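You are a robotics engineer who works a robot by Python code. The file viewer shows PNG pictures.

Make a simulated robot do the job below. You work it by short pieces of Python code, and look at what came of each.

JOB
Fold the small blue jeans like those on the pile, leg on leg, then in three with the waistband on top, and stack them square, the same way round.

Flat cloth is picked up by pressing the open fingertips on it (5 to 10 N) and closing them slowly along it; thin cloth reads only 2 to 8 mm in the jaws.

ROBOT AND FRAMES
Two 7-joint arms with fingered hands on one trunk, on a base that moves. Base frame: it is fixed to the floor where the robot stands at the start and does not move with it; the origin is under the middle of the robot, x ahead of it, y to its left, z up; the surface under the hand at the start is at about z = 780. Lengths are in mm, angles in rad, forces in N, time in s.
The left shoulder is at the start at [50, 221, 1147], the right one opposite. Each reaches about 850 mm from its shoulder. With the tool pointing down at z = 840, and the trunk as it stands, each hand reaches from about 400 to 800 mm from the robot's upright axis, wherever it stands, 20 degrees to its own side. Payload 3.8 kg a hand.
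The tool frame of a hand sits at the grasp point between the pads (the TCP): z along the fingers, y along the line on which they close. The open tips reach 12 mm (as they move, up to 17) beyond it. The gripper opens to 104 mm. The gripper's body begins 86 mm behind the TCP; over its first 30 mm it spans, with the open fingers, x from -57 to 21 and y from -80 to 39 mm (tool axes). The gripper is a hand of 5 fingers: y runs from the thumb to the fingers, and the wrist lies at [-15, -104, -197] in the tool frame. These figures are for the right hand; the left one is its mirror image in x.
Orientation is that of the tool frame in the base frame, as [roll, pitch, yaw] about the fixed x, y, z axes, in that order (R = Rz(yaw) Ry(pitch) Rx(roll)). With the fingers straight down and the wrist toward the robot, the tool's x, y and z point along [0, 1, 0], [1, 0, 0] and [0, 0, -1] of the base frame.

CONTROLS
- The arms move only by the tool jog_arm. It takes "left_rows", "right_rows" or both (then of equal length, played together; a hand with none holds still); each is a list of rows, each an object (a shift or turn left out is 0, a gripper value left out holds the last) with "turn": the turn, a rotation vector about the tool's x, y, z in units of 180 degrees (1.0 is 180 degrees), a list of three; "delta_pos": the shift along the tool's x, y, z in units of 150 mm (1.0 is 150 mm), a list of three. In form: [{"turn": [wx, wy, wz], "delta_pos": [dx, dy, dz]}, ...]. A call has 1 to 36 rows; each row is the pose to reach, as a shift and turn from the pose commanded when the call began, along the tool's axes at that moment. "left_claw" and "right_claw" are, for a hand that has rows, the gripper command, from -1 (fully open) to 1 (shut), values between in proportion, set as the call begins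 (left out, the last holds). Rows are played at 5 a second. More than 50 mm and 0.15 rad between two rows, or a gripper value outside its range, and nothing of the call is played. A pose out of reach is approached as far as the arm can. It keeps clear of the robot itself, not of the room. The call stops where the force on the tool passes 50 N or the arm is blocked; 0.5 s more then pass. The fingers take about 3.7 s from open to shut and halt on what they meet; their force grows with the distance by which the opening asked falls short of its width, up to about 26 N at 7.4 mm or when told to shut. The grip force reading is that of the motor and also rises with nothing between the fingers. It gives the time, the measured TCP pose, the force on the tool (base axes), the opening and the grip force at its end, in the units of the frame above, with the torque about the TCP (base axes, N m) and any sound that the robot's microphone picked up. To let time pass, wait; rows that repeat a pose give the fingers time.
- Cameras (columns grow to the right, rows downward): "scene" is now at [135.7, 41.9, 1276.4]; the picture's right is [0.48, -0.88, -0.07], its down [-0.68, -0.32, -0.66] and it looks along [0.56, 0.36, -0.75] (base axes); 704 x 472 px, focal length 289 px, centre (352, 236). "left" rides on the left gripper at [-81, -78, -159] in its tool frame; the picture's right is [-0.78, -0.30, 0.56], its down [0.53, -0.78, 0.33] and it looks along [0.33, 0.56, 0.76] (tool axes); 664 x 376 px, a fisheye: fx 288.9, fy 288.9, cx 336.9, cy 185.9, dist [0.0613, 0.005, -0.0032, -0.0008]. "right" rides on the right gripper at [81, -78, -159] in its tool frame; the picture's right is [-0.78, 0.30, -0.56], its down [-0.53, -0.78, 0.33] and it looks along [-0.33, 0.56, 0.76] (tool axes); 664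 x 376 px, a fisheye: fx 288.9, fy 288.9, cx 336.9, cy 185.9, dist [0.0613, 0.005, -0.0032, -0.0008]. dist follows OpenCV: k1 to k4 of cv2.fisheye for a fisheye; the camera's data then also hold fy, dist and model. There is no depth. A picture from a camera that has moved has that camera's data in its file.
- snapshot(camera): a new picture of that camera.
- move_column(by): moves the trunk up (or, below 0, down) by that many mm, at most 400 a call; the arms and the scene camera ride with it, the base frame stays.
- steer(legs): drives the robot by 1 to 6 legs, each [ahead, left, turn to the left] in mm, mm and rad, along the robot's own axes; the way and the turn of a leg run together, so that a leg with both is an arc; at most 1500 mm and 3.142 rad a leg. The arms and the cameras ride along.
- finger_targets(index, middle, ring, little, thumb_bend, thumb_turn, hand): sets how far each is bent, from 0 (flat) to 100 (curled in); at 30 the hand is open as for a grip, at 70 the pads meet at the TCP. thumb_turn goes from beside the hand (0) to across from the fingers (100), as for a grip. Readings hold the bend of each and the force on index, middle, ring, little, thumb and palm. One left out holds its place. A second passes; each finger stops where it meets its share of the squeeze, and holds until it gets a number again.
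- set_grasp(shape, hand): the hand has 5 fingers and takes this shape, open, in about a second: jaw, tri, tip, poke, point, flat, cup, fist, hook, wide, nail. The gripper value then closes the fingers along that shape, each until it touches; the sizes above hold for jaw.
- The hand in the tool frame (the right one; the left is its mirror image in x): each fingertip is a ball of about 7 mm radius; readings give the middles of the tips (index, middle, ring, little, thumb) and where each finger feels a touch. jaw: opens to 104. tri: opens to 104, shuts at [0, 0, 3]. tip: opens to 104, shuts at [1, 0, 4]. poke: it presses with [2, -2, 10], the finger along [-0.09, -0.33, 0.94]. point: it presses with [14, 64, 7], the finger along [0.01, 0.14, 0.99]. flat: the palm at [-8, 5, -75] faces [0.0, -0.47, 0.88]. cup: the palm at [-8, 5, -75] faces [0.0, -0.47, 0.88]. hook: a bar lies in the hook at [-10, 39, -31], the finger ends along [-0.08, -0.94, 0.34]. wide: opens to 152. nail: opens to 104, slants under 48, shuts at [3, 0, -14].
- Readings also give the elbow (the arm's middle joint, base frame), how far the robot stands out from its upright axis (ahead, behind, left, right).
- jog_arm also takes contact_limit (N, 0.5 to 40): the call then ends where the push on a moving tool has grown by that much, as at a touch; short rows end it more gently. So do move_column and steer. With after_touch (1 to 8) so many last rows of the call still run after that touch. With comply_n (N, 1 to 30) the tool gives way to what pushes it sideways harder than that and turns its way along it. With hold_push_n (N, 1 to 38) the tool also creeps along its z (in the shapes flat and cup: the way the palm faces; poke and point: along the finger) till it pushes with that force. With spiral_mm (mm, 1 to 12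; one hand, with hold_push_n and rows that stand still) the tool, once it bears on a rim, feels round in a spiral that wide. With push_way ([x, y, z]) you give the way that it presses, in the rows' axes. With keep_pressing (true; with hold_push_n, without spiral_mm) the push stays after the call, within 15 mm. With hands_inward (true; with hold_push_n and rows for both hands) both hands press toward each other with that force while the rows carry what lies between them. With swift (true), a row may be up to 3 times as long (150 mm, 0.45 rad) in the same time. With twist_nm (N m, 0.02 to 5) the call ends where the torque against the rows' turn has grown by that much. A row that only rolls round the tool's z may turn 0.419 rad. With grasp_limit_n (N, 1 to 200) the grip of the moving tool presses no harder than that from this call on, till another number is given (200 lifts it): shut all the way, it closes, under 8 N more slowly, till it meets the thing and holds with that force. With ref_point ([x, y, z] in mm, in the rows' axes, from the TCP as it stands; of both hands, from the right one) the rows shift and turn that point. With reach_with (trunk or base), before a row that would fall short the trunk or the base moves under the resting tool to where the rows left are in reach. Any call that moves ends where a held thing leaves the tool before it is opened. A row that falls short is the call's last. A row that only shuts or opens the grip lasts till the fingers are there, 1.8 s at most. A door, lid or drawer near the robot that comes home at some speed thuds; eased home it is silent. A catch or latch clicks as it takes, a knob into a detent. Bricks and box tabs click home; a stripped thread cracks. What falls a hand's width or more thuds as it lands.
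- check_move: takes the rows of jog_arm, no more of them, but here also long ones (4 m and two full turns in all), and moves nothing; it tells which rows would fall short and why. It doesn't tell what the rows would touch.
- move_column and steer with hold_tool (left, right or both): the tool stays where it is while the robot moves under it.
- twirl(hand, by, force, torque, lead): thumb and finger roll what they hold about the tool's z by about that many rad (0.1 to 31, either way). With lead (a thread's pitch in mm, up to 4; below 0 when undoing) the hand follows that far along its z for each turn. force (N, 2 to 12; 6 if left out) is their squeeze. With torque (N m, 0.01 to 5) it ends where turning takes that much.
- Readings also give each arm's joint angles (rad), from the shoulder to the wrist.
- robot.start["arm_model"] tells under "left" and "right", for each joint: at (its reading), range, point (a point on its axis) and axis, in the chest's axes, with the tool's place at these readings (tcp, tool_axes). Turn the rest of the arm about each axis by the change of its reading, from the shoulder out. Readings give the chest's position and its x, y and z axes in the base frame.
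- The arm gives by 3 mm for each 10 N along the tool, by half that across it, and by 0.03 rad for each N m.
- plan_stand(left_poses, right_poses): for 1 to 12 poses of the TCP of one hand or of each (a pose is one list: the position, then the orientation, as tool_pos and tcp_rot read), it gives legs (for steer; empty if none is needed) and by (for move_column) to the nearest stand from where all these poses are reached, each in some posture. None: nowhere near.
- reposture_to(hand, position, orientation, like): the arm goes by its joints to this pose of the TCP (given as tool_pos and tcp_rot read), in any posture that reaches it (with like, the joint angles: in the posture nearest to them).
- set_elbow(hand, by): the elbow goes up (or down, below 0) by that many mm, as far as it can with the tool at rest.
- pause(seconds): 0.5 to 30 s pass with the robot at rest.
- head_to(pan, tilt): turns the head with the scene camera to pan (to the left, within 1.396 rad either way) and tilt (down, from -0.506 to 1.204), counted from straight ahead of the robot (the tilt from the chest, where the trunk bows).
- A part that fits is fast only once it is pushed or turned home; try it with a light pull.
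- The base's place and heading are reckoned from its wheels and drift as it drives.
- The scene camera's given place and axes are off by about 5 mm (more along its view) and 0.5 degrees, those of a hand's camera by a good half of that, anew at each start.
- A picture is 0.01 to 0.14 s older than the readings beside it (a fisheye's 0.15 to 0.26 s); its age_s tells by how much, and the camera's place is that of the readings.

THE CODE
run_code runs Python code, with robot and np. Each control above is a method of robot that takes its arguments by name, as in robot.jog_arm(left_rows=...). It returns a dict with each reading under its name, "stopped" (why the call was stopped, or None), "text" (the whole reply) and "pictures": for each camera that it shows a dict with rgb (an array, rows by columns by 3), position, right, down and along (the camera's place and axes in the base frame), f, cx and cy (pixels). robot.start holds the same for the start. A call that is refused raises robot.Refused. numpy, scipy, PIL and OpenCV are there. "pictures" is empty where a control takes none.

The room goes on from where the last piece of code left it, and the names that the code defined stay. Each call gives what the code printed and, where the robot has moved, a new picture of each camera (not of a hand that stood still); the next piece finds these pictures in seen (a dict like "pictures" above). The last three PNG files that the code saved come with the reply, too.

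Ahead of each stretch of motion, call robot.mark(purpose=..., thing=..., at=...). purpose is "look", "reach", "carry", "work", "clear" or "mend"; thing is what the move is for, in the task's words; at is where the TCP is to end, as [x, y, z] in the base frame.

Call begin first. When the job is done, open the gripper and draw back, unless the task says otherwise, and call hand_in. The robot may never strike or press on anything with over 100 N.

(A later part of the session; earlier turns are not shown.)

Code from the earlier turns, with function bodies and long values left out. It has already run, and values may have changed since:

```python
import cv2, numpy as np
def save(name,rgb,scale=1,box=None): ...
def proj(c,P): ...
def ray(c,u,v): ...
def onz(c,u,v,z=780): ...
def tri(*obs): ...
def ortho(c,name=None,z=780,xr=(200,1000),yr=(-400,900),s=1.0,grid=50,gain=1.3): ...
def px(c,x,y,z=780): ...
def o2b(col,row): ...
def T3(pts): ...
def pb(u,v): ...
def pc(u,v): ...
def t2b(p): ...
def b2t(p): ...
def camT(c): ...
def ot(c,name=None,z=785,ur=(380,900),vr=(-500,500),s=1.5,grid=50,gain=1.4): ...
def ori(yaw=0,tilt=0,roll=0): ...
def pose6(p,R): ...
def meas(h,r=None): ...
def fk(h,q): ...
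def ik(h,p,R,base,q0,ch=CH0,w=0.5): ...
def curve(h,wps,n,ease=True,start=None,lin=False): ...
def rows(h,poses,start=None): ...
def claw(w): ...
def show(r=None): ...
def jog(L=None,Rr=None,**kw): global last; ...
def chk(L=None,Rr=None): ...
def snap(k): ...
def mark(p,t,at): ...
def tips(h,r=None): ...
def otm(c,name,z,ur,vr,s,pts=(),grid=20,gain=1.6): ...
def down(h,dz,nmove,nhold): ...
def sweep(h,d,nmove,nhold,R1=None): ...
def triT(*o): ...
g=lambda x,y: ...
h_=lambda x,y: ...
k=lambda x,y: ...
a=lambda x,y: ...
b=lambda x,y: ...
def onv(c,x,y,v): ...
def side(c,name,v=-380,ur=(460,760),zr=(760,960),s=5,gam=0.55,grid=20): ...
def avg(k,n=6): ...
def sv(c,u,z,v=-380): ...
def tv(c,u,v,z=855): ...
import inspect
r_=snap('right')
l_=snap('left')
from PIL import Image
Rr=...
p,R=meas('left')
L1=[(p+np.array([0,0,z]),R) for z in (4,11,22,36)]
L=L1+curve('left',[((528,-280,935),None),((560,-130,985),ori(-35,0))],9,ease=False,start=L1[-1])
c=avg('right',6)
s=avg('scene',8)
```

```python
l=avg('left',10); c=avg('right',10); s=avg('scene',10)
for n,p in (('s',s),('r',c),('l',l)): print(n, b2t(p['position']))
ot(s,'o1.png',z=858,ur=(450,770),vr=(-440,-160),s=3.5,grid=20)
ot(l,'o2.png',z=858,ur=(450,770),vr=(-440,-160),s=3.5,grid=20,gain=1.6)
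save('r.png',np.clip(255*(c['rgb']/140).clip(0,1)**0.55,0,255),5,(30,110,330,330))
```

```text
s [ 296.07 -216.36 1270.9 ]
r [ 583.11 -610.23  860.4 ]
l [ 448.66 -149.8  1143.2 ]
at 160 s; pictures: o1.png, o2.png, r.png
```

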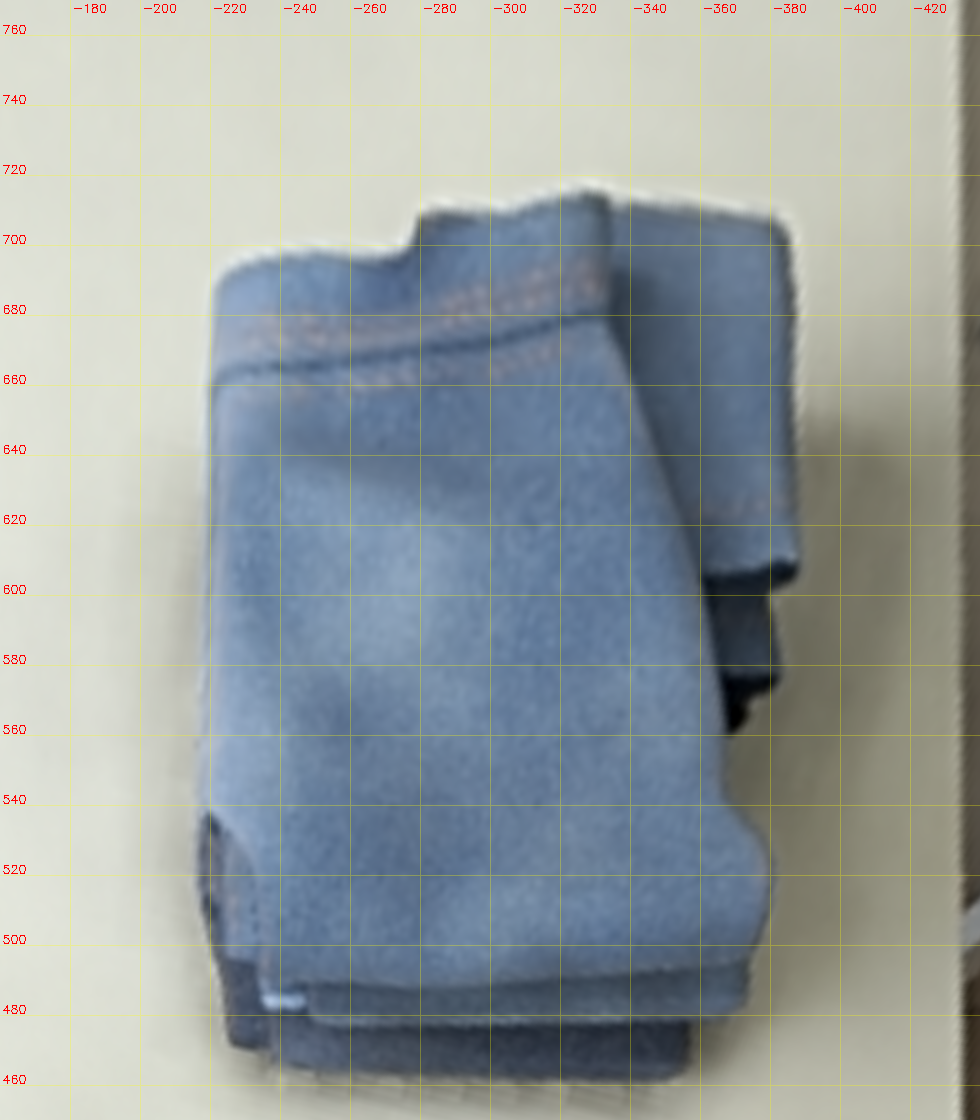

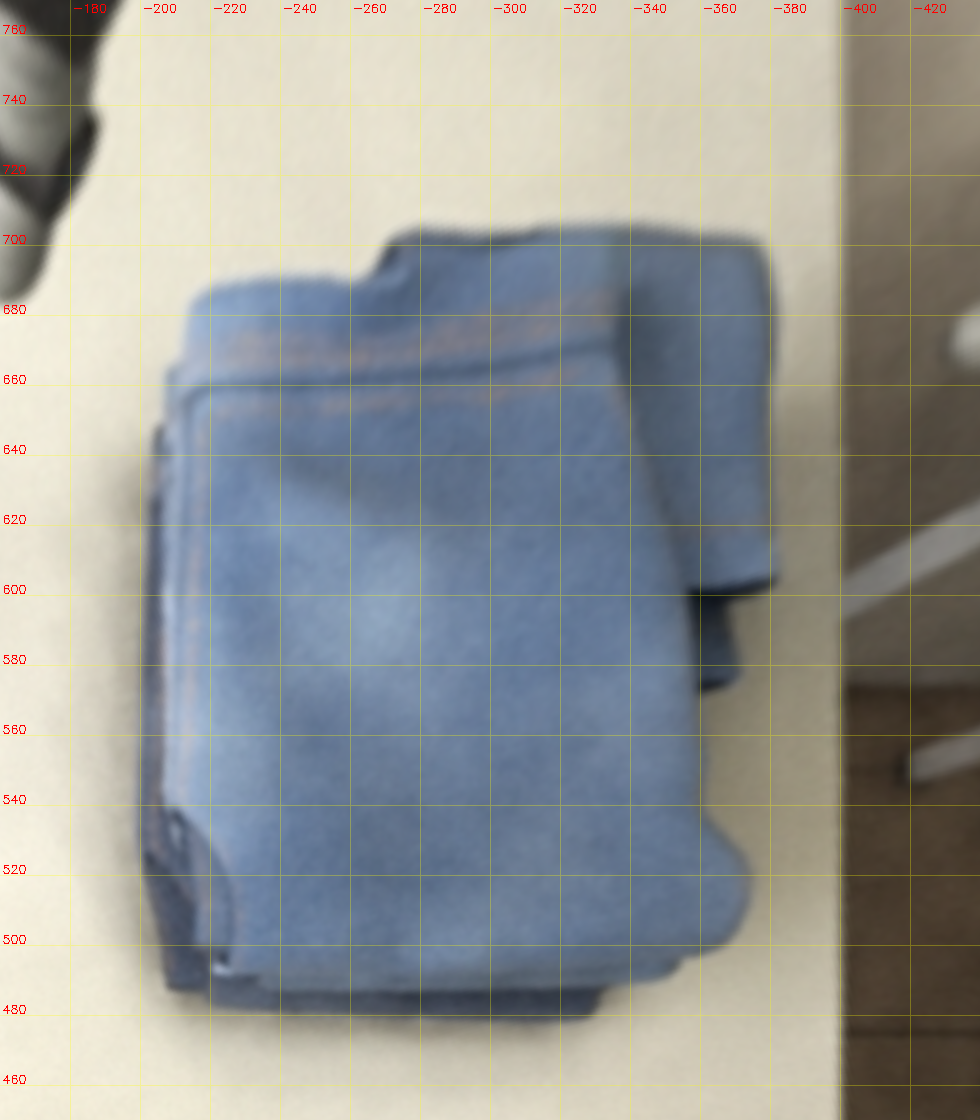

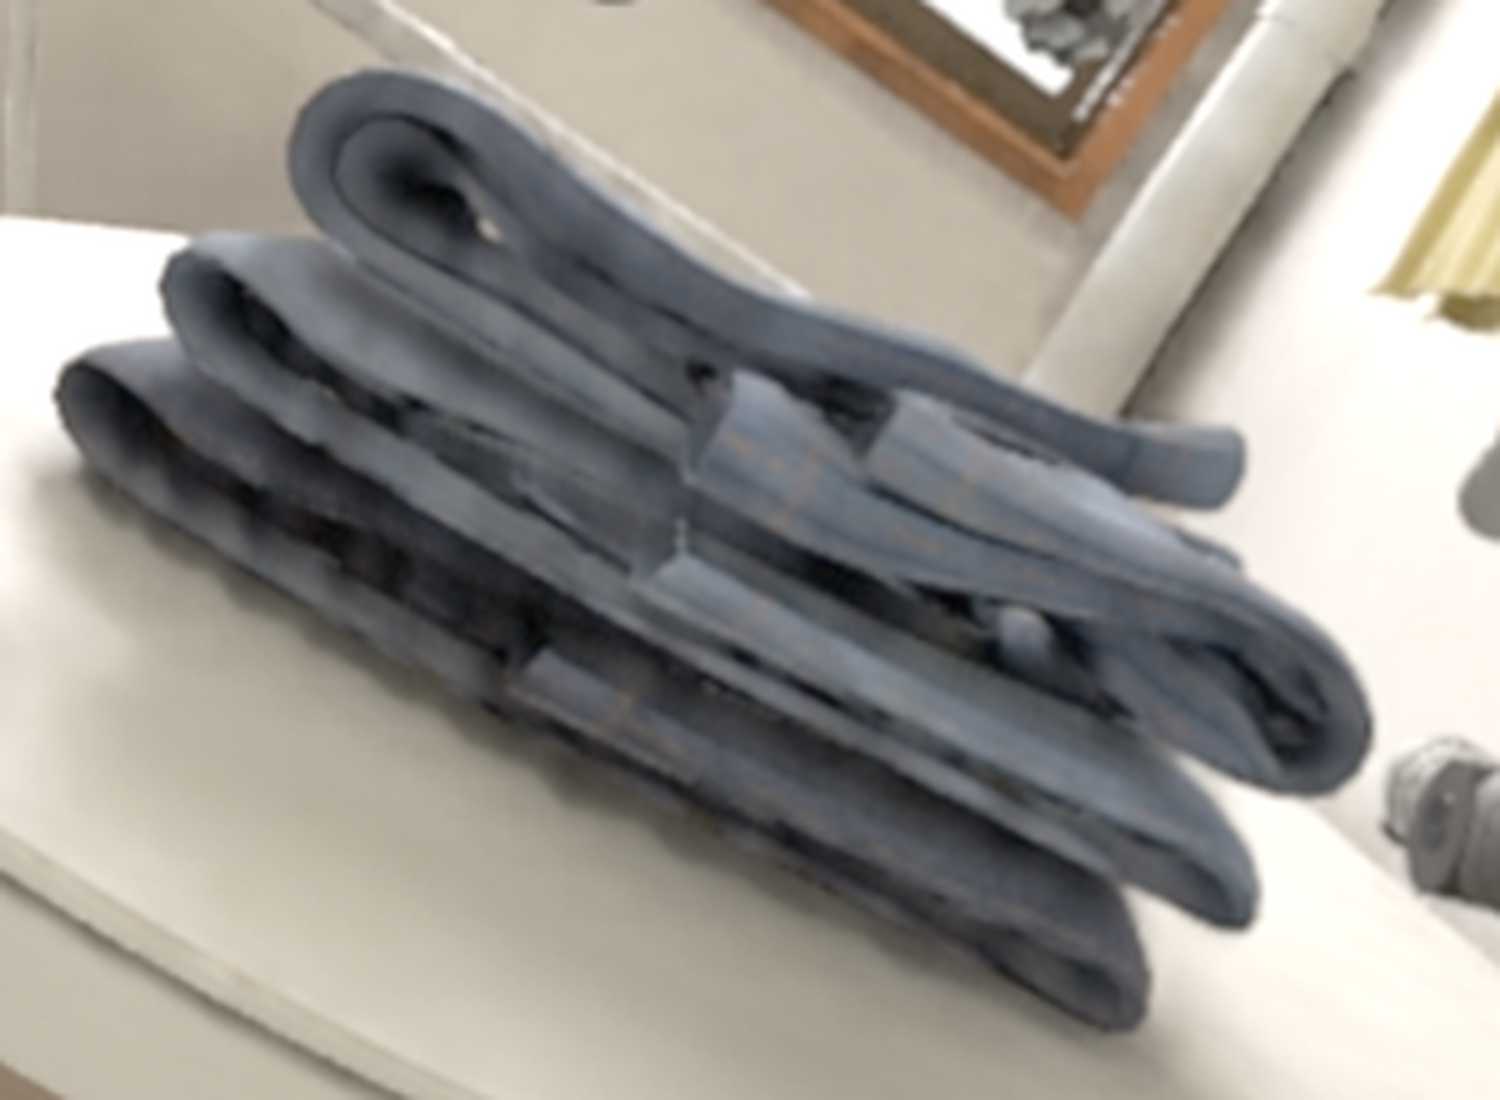

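```python
c=avg('right',24)
us=np.arange(560,720,0.1);zs=np.arange(895,805,-0.1)
ZZ,UU=np.meshgrid(zs,us,indexing='ij')
uv=proj(camT(c),np.stack([UU,np.full_like(UU,-380),ZZ],-1)).astype(np.float32)
src=c['rgb'].astype(np.float32)
src=src+1.0*(src-cv2.GaussianBlur(src,(0,0),1.2))
im=cv2.remap(np.ascontiguousarray(src),uv[...,0],uv[...,1],cv2.INTER_LANCZOS4)
im=np.clip(255*(np.clip(im-3,0,255)/60)**0.7,0,255).astype(np.uint8)
Image.fromarray(im).save('z.png')
l=avg('left',24)
src=l['rgb'].astype(np.float32); src=src+1.0*(src-cv2.GaussianBlur(src,(0,0),1.2))
save('l.png',np.clip((src-15)*2.0,0,255),6,(345,45,565,230))
```

```text
at 160 s; pictures: z.png, l.png
```

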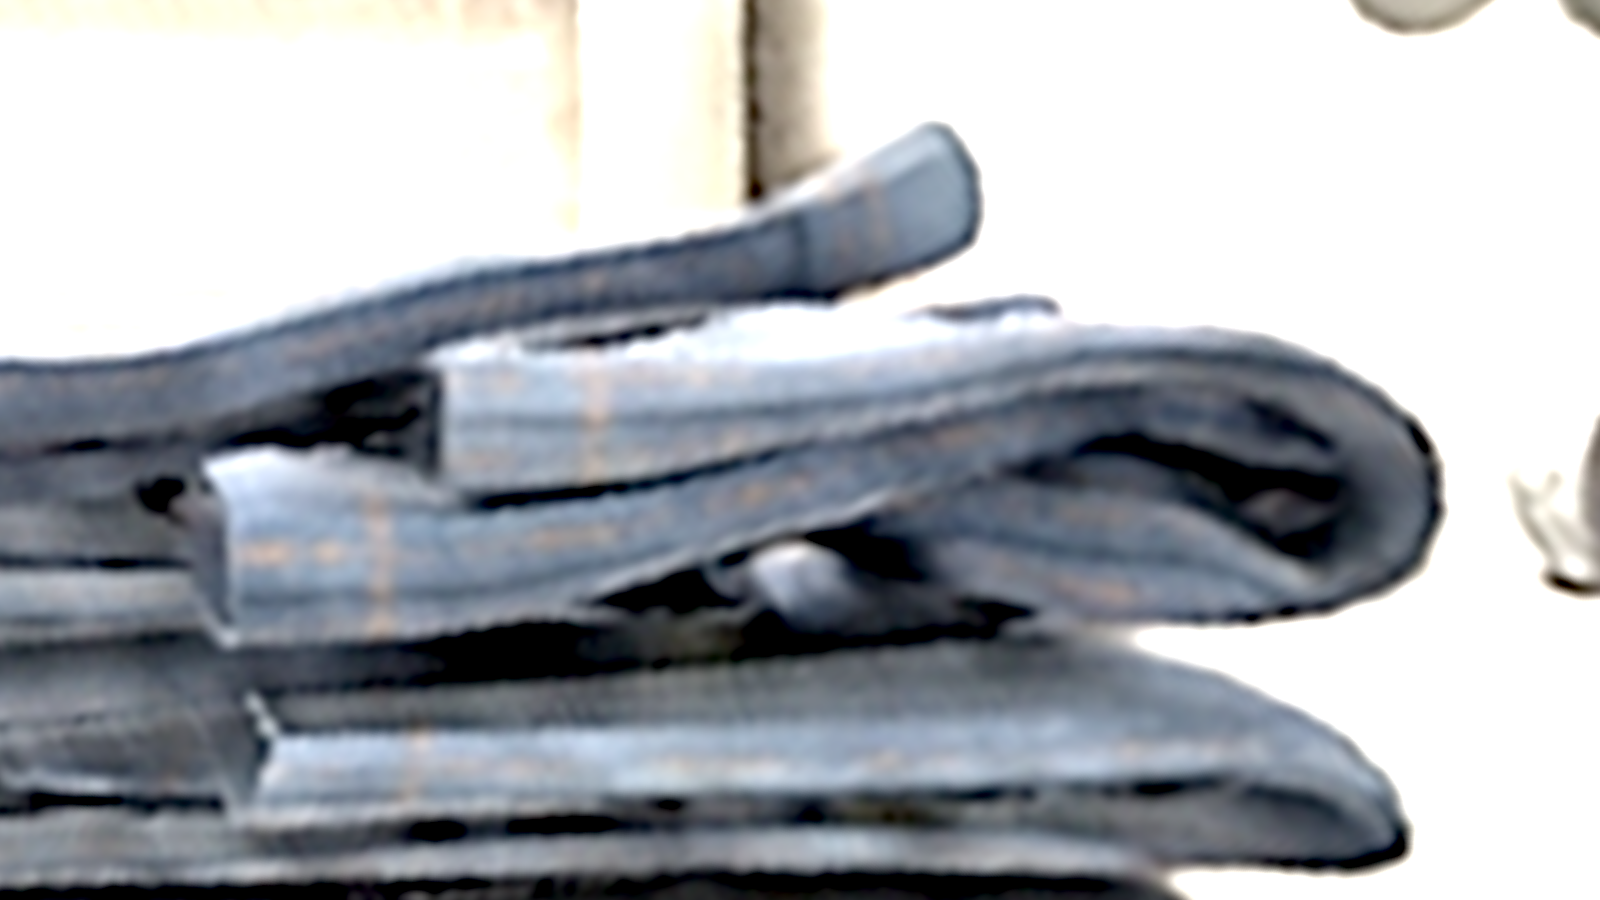

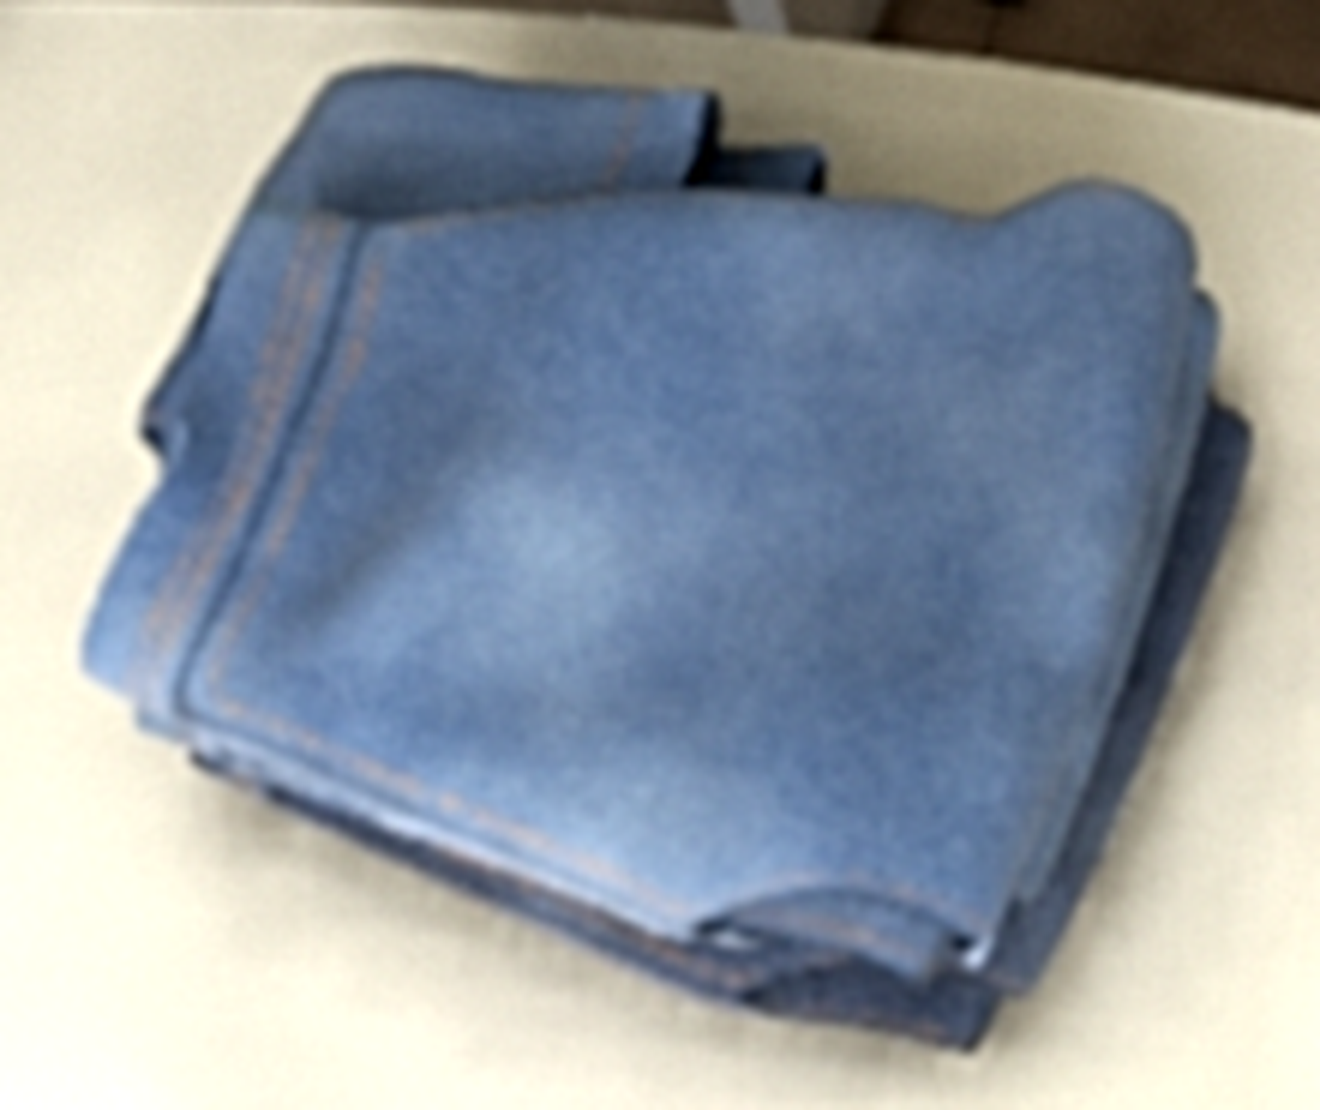

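```python
mark('clear','small blue jeans',(640,-460,990))
Rr=curve('right',[((675,-455,915),None),((640,-460,990),ori(70,55))],9)
L=curve('left',[((550,-40,1000),ori(-30,0))],9)
print(chk(L,Rr))
```

```text
every row is in reach
left fingertips at the last pose, as now bent (base frame): [[574.0, 125.0, 996.0], [577.0, 142.0, 996.0], [581.0, 158.0, 1000.0], [585.0, 173.0, 1012.0], [491.0, 147.0, 997.0]]
right fingertips at the last pose, as now bent (base frame): [[749.0, -213.0, 1006.0], [766.0, -214.0, 1005.0], [782.0, -217.0, 1007.0], [797.0, -226.0, 1016.0], [754.0, -239.0, 970.0]]
None
at 160 s; pictures: scene
```

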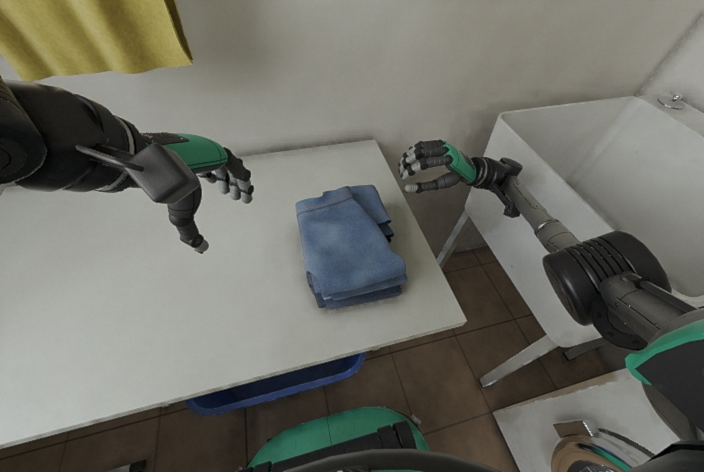

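```python
mark('clear','small blue jeans',(640,-460,990))
r=jog(L=L,Rr=Rr,left_claw=-1,right_claw=-1)
s=avg('scene',8)
save('s.png',np.clip(s['rgb']*1.3,0,255),5,(270,150,450,330))
c=avg('right',8); save('r.png',np.clip(255*(c['rgb']/160).clip(0,1)**0.65,0,255),2)
```

```text
t 162.4 stopped: None
left p [549.79 -41.46 999.6 ] z [-0. -0. -1.] y [ 0.86 -0.5   0.  ] F [ 0.03 -0.54  0.3 ] w 101.8 ff [0.0, 0.0, 0.1, 0.0, 0.0, 0.1] elbow [ 324.49  266.45 1024.9 ] q [0.71, 1.005, -0.326, 2.471, 1.15, -1.576, 0.513]
right p [ 640.17 -460.43  989.6 ] z [ 0.28  0.77 -0.57] y [0.2  0.54 0.82] F [0.1  0.28 0.  ] w 96.7 ff [0.1, 0.1, 0.0, 0.1, 0.0, 0.1] elbow [ 252.38 -647.36  973.1 ] q [0.244, 0.902, 0.068, 1.623, 2.443, -1.227, -1.381]
at 172 s; pictures: scene, right, left, s.png, r.png
```

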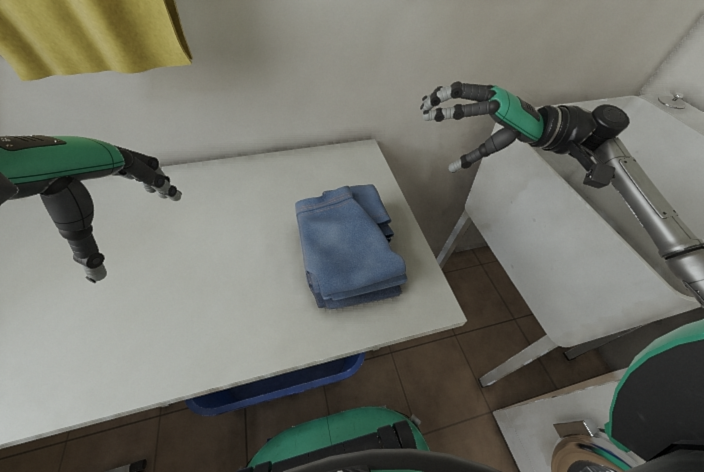

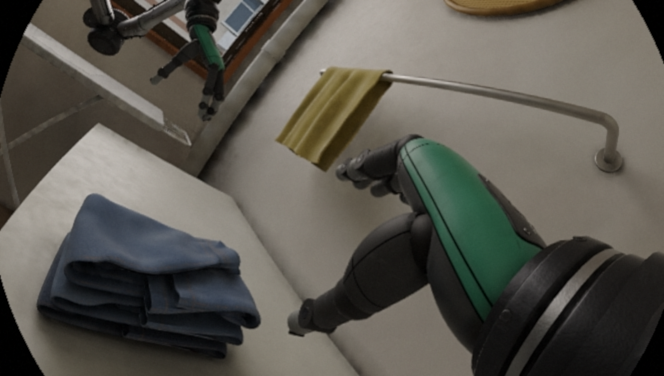

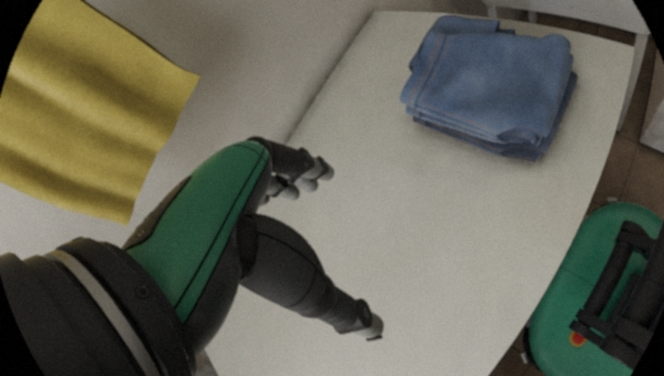

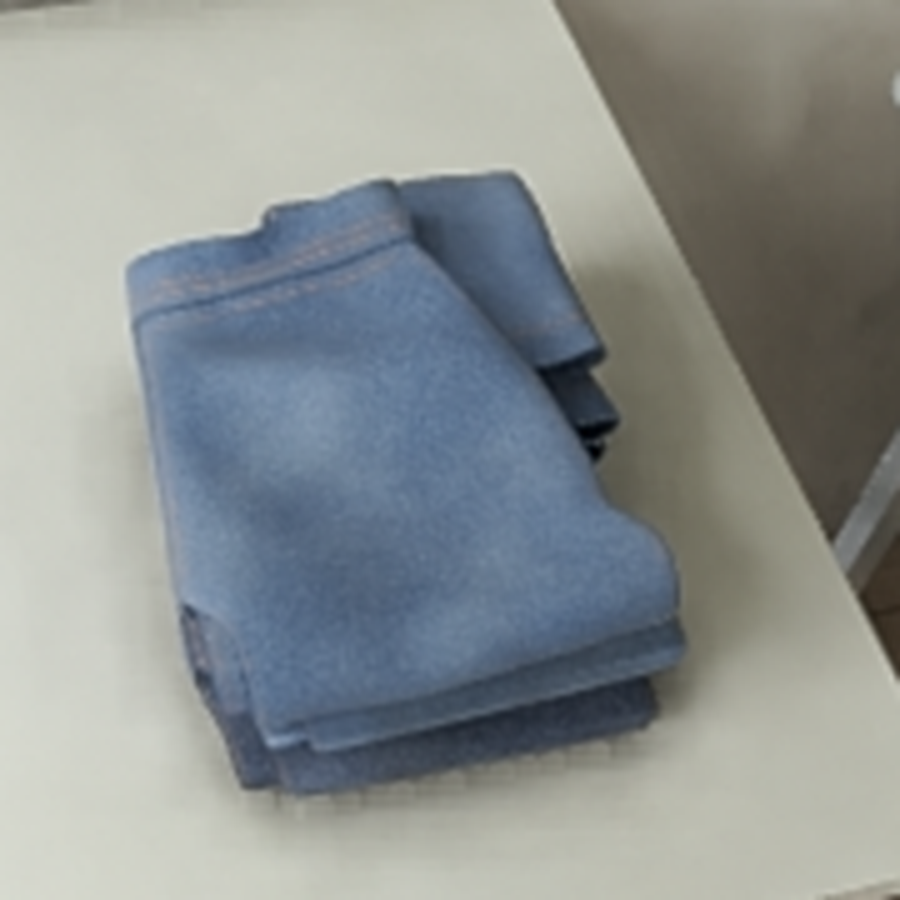

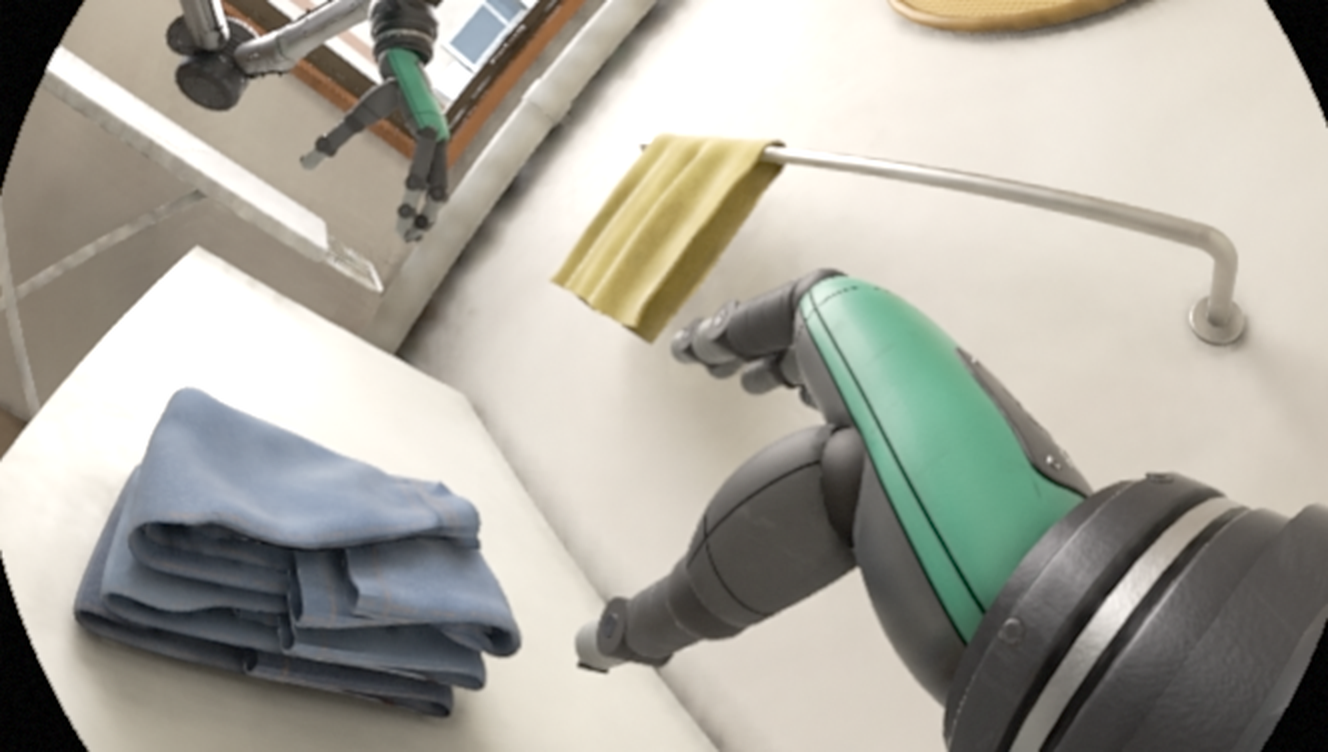

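Request:
hand_in()

```text
Handed in.
```

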